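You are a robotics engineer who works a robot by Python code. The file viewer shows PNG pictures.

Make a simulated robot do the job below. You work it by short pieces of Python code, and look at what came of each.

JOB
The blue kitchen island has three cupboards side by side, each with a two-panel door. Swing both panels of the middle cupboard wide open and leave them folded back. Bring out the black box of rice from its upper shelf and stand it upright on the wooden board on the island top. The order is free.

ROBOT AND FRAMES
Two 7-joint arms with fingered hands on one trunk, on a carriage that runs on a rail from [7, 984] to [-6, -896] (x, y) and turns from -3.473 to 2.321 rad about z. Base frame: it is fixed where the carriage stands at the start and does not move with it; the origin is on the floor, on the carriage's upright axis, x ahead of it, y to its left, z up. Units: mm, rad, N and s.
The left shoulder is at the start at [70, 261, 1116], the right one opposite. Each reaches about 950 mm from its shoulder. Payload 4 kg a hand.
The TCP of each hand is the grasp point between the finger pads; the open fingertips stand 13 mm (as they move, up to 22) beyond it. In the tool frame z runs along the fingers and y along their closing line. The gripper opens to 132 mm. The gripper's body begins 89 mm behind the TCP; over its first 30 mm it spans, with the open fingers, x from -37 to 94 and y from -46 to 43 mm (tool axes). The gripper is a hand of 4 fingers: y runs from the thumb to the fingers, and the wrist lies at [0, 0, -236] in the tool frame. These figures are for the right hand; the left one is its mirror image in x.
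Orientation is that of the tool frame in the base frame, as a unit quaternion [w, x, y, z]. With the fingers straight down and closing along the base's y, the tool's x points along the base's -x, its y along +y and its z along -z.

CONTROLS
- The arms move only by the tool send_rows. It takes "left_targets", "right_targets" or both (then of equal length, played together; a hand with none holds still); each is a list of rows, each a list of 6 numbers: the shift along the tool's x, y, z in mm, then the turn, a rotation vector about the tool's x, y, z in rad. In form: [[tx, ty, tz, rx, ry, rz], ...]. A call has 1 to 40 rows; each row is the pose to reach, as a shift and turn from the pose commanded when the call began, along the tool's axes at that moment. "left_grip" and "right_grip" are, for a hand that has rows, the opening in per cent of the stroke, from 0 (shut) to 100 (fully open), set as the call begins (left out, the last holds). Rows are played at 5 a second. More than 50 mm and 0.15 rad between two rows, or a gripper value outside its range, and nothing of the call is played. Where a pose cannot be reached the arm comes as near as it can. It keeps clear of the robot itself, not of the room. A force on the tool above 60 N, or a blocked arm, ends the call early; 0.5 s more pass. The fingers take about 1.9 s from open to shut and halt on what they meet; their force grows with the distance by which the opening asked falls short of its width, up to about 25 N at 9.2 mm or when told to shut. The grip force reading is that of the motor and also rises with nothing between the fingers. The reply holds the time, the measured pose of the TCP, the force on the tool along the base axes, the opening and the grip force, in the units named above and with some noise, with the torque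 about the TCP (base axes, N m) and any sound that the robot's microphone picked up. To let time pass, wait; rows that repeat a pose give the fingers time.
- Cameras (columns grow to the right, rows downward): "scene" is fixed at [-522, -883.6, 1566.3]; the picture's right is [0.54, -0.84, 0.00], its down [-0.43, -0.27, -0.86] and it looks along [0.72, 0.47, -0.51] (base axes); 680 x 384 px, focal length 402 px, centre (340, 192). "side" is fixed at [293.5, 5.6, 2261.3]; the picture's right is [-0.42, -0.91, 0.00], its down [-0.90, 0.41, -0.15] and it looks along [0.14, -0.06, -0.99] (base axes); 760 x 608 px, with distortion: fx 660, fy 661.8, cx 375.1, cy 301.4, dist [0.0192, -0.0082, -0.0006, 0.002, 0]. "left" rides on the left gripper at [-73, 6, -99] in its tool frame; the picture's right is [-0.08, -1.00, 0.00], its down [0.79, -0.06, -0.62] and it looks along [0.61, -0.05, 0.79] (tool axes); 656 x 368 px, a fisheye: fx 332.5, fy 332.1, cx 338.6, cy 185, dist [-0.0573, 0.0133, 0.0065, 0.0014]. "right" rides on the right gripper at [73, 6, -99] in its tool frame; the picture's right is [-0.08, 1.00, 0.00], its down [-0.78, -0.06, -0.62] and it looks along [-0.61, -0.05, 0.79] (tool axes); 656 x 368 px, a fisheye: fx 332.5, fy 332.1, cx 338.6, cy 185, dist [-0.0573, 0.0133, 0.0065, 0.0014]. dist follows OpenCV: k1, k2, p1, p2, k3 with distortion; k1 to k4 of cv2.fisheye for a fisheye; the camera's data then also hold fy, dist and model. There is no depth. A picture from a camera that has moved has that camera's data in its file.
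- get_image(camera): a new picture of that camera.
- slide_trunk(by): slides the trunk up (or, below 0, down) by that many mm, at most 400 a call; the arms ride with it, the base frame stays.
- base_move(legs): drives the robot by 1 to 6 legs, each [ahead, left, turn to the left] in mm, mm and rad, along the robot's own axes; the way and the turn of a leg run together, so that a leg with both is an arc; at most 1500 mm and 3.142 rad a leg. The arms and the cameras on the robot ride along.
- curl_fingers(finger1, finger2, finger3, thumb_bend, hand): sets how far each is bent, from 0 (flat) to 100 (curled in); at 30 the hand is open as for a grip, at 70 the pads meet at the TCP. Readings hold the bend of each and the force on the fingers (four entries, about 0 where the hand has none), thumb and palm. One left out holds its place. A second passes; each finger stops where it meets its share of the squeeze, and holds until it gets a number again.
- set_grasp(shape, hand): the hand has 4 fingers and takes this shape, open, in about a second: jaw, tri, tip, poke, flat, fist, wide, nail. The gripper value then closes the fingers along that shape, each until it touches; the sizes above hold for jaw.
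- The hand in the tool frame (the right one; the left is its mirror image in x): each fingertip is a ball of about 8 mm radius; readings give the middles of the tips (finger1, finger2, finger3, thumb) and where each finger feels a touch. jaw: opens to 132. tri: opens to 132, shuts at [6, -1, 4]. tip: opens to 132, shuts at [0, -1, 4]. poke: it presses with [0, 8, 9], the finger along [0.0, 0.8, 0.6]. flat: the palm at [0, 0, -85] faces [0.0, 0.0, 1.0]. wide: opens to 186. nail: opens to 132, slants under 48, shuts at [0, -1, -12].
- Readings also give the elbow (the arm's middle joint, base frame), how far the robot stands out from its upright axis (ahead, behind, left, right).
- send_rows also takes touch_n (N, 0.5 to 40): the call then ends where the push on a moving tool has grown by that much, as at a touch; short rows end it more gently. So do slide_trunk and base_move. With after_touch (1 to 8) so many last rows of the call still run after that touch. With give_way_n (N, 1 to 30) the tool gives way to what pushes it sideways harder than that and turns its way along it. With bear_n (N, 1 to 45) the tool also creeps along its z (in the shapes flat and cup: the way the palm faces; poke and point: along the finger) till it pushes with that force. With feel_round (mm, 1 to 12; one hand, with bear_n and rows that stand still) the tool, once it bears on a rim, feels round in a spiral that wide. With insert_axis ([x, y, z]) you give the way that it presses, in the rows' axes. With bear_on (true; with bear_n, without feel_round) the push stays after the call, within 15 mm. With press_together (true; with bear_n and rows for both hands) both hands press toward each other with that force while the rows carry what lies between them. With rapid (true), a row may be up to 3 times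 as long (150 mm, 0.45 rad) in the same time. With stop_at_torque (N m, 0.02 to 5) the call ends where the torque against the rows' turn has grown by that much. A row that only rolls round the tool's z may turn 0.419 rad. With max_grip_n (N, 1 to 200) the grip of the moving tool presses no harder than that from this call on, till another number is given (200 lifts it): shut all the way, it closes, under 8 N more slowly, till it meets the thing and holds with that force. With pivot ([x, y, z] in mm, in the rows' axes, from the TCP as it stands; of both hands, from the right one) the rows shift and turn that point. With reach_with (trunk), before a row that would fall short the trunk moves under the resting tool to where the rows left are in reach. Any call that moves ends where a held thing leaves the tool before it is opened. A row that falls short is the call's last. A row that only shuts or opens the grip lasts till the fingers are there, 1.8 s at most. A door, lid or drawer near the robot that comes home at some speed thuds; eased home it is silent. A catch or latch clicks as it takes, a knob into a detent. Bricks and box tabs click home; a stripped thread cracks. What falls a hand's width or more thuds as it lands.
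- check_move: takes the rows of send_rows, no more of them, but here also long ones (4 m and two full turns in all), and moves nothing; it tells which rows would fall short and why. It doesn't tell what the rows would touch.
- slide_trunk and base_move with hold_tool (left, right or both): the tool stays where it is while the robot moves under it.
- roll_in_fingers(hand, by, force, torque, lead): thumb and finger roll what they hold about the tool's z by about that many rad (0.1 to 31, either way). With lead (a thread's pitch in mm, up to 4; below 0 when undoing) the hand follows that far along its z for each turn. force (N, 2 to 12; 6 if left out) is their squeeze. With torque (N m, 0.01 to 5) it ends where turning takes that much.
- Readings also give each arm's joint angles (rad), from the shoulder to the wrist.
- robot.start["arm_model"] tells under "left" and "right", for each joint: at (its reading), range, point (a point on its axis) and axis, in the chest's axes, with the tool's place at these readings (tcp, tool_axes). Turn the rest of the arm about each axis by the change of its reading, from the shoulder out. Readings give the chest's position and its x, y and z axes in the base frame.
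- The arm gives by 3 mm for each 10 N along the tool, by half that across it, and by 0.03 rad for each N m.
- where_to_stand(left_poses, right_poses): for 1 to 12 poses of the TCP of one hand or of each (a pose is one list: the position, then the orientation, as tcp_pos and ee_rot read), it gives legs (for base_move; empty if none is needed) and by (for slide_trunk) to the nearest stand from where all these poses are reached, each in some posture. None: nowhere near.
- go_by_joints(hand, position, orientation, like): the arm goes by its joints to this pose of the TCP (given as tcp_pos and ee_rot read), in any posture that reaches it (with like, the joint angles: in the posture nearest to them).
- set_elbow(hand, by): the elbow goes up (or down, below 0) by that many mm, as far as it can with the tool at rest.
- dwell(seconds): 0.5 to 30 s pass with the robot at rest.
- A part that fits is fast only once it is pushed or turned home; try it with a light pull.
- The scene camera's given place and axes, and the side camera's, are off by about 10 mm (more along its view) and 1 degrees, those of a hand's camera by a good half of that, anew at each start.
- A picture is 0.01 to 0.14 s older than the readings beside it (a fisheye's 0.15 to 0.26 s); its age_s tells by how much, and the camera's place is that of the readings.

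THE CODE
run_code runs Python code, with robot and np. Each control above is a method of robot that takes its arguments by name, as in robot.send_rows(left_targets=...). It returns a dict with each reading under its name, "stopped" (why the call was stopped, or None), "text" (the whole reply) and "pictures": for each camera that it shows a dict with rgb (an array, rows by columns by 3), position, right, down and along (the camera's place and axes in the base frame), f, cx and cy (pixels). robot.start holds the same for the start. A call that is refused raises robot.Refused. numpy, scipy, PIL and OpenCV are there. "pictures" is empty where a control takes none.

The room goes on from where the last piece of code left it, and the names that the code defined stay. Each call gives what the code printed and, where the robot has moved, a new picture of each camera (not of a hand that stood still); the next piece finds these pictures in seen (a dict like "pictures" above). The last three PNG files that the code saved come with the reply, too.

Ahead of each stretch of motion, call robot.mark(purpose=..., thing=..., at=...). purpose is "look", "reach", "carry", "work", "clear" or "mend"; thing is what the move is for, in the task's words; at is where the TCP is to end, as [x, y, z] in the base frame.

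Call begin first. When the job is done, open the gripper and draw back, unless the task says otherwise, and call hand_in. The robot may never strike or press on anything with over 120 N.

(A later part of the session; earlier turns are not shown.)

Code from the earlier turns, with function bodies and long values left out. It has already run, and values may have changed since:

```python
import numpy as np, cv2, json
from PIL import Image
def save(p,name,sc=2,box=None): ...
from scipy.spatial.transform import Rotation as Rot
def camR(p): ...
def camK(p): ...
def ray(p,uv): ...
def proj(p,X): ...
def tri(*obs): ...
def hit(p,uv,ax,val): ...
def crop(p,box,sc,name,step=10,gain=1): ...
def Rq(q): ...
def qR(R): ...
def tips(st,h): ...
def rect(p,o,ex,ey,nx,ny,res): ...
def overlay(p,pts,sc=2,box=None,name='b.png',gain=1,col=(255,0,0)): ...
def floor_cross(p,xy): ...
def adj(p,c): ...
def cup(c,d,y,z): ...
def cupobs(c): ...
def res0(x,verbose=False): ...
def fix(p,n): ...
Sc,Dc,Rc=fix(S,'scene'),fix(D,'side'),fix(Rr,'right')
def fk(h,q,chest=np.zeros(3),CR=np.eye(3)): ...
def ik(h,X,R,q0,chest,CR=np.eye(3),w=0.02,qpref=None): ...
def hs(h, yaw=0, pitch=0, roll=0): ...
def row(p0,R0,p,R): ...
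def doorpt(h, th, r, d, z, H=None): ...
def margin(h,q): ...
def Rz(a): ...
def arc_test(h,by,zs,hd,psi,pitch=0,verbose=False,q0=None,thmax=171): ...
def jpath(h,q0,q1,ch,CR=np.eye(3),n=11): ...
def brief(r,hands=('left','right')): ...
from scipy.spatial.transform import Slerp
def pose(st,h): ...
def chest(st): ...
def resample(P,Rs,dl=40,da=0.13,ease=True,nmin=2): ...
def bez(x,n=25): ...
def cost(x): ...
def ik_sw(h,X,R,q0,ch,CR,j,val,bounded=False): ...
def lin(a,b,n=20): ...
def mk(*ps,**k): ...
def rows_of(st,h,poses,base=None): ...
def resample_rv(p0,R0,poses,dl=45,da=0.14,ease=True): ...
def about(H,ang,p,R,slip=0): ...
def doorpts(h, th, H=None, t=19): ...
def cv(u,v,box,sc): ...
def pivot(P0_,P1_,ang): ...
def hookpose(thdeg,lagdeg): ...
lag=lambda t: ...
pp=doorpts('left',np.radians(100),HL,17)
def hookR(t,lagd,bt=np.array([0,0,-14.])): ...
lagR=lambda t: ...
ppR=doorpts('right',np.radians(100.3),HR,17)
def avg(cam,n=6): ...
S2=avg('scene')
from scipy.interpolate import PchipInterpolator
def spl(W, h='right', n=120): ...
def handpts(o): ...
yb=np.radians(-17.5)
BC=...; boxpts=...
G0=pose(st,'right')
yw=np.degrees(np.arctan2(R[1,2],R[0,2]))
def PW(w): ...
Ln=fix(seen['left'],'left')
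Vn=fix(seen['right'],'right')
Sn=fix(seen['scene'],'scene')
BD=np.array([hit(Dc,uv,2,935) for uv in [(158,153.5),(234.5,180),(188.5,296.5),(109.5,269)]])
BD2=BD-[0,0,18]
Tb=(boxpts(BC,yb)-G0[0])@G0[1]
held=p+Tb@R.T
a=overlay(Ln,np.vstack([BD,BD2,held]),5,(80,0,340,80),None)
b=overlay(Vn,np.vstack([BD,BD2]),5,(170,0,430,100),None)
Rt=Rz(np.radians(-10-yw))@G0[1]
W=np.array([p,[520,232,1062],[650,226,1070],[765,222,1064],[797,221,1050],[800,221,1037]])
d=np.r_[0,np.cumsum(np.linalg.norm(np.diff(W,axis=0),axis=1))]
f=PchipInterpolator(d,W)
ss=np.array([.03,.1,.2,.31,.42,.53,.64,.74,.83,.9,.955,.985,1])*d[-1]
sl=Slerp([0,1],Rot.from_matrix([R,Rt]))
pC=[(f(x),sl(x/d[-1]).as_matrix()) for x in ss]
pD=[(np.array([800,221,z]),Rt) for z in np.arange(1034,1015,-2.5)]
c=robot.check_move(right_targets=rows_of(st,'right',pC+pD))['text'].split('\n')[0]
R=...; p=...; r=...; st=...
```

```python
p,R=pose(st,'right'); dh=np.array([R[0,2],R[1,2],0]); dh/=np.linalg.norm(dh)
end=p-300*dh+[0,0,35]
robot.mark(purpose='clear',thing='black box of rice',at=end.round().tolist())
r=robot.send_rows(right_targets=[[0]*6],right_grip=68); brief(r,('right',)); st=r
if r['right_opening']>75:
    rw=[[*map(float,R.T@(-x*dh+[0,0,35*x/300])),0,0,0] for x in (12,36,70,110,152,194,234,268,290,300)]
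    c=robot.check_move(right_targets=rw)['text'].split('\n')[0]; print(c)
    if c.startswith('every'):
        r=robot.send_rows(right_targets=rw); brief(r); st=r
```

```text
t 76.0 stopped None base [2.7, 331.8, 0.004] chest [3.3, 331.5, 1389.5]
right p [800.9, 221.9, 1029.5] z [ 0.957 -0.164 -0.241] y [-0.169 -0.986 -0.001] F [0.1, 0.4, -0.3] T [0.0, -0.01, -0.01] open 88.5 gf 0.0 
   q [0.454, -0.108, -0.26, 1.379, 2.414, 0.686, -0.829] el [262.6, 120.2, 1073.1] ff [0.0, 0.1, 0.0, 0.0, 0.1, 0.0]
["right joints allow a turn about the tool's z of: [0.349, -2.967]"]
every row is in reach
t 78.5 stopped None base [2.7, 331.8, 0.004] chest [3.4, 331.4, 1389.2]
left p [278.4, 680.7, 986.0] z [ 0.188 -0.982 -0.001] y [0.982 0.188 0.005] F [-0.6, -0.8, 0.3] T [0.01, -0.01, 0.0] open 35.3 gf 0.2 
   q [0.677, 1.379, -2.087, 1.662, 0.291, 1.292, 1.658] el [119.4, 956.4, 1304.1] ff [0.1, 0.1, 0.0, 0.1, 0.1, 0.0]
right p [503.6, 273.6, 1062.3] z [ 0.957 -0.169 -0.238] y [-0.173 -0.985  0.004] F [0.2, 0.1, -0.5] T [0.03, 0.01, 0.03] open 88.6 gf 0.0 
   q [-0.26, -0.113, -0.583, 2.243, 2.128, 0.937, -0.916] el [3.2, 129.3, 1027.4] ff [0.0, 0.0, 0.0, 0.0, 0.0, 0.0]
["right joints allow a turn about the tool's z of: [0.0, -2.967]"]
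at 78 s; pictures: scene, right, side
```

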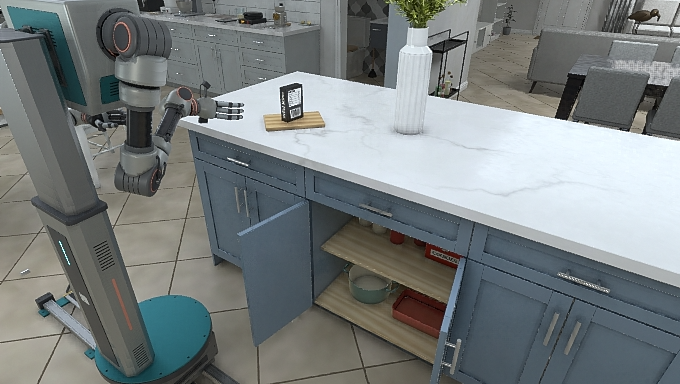

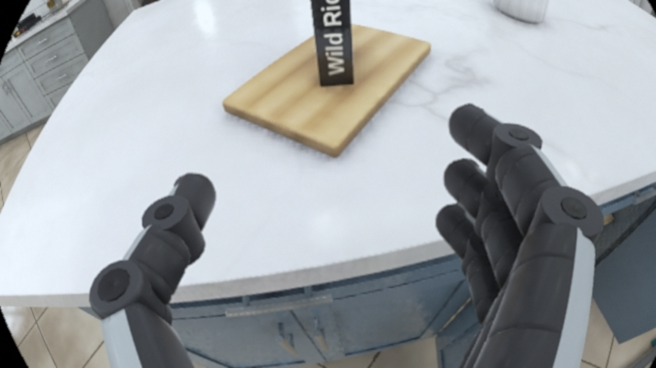

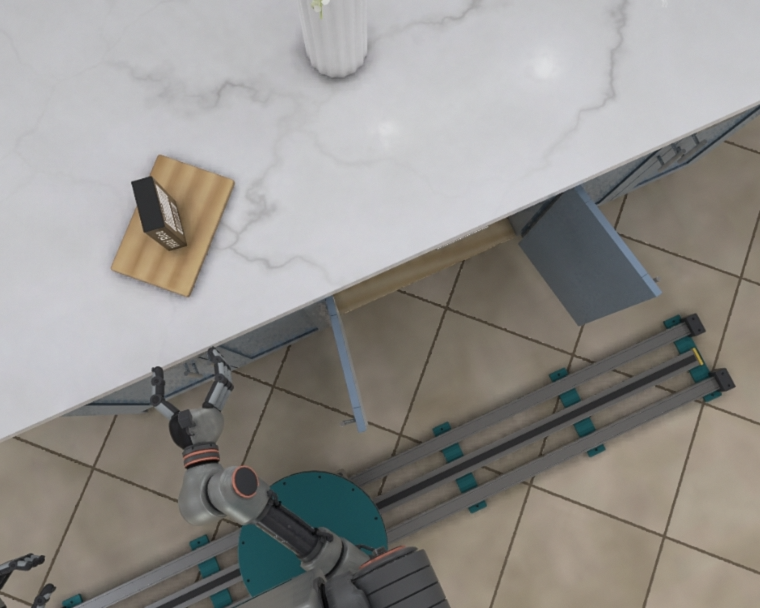

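```python
Dn=avg('side',2); Sn=avg('scene',4)
overlay(Dn,np.vstack([pp,ppR,boxpts((805.5,220.5),np.radians(-9.7),938),BD]),3,(90,130,690,450),'a.png',1.2)
a=np.array(Image.fromarray(S2['rgb']).crop((330,200,480,350)).resize((750,750),Image.BICUBIC)); b=np.array(Image.fromarray(Sn['rgb']).crop((330,200,480,350)).resize((750,750),Image.BICUBIC))
Image.fromarray(np.clip(np.hstack([a,b])*1.5,0,255).astype(np.uint8)).save('b.png')
```

```text
at 78 s; pictures: a.png, b.png
```

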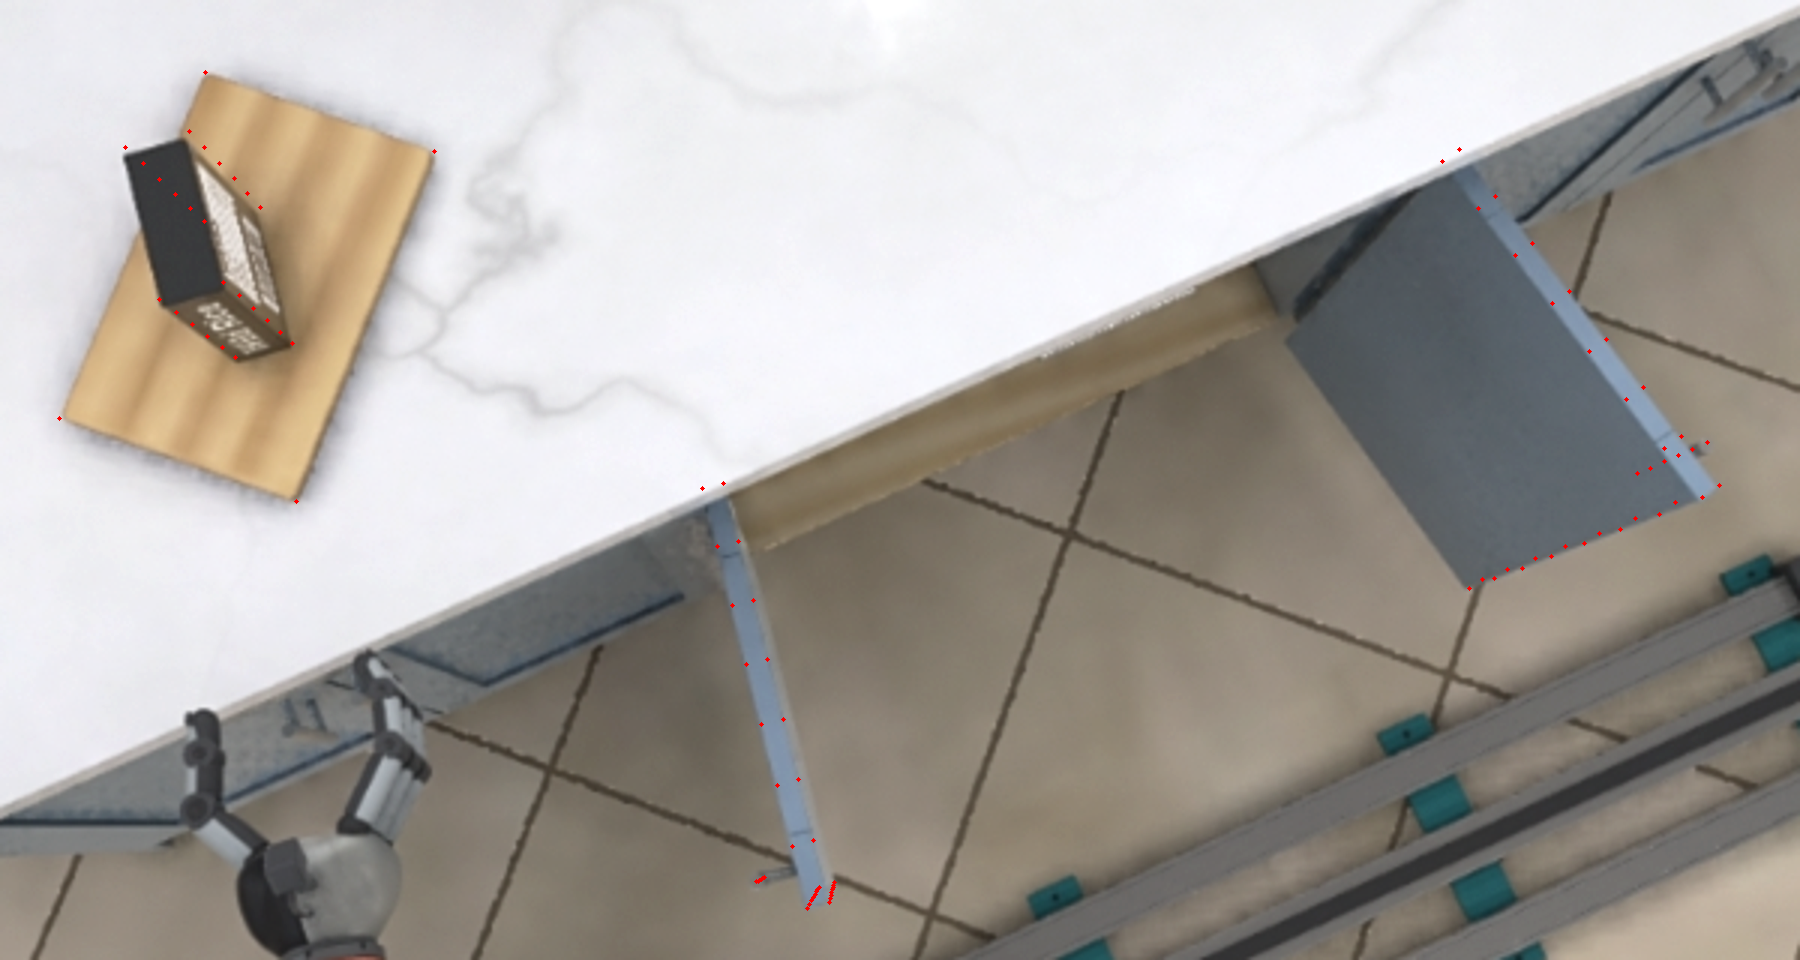

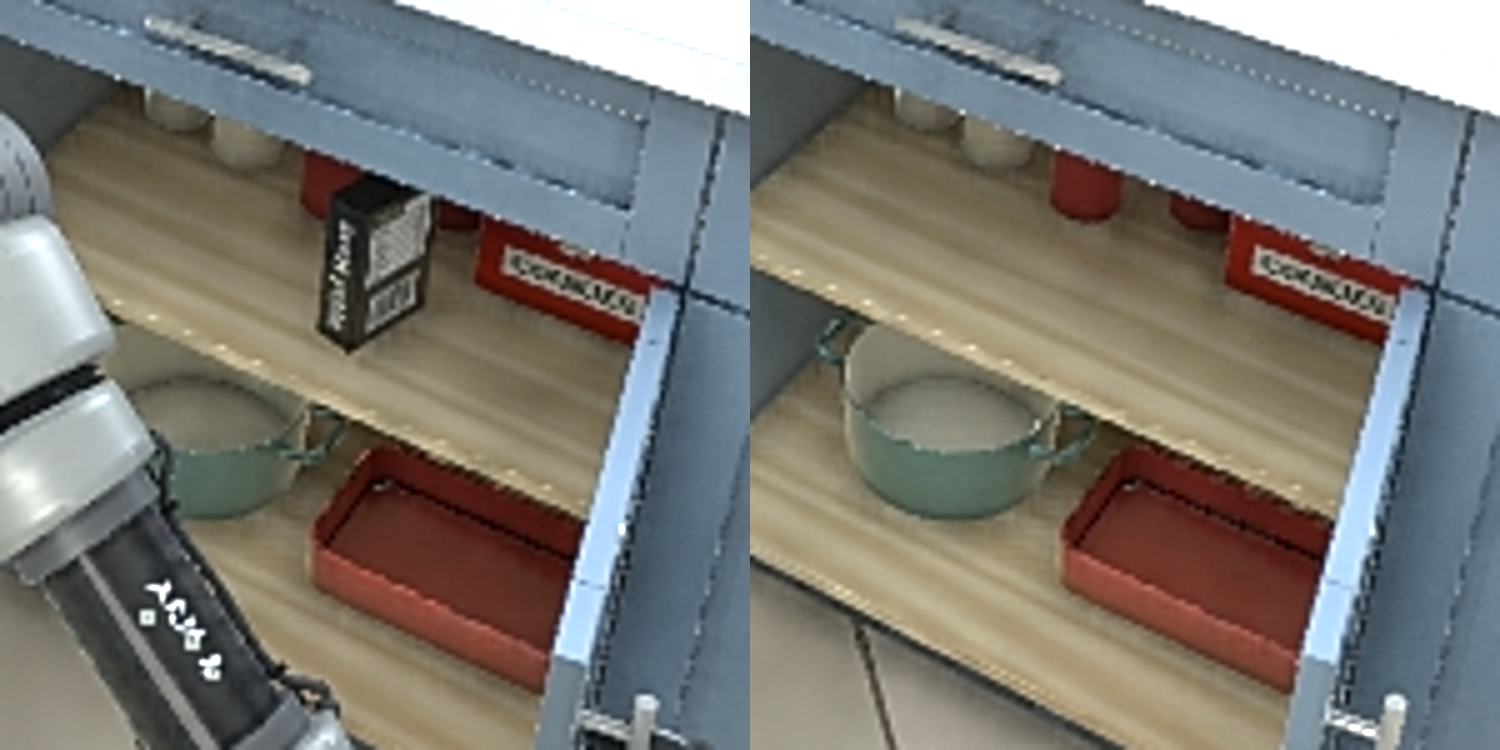

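Request:
hand_in()

```text
Handed in.
```

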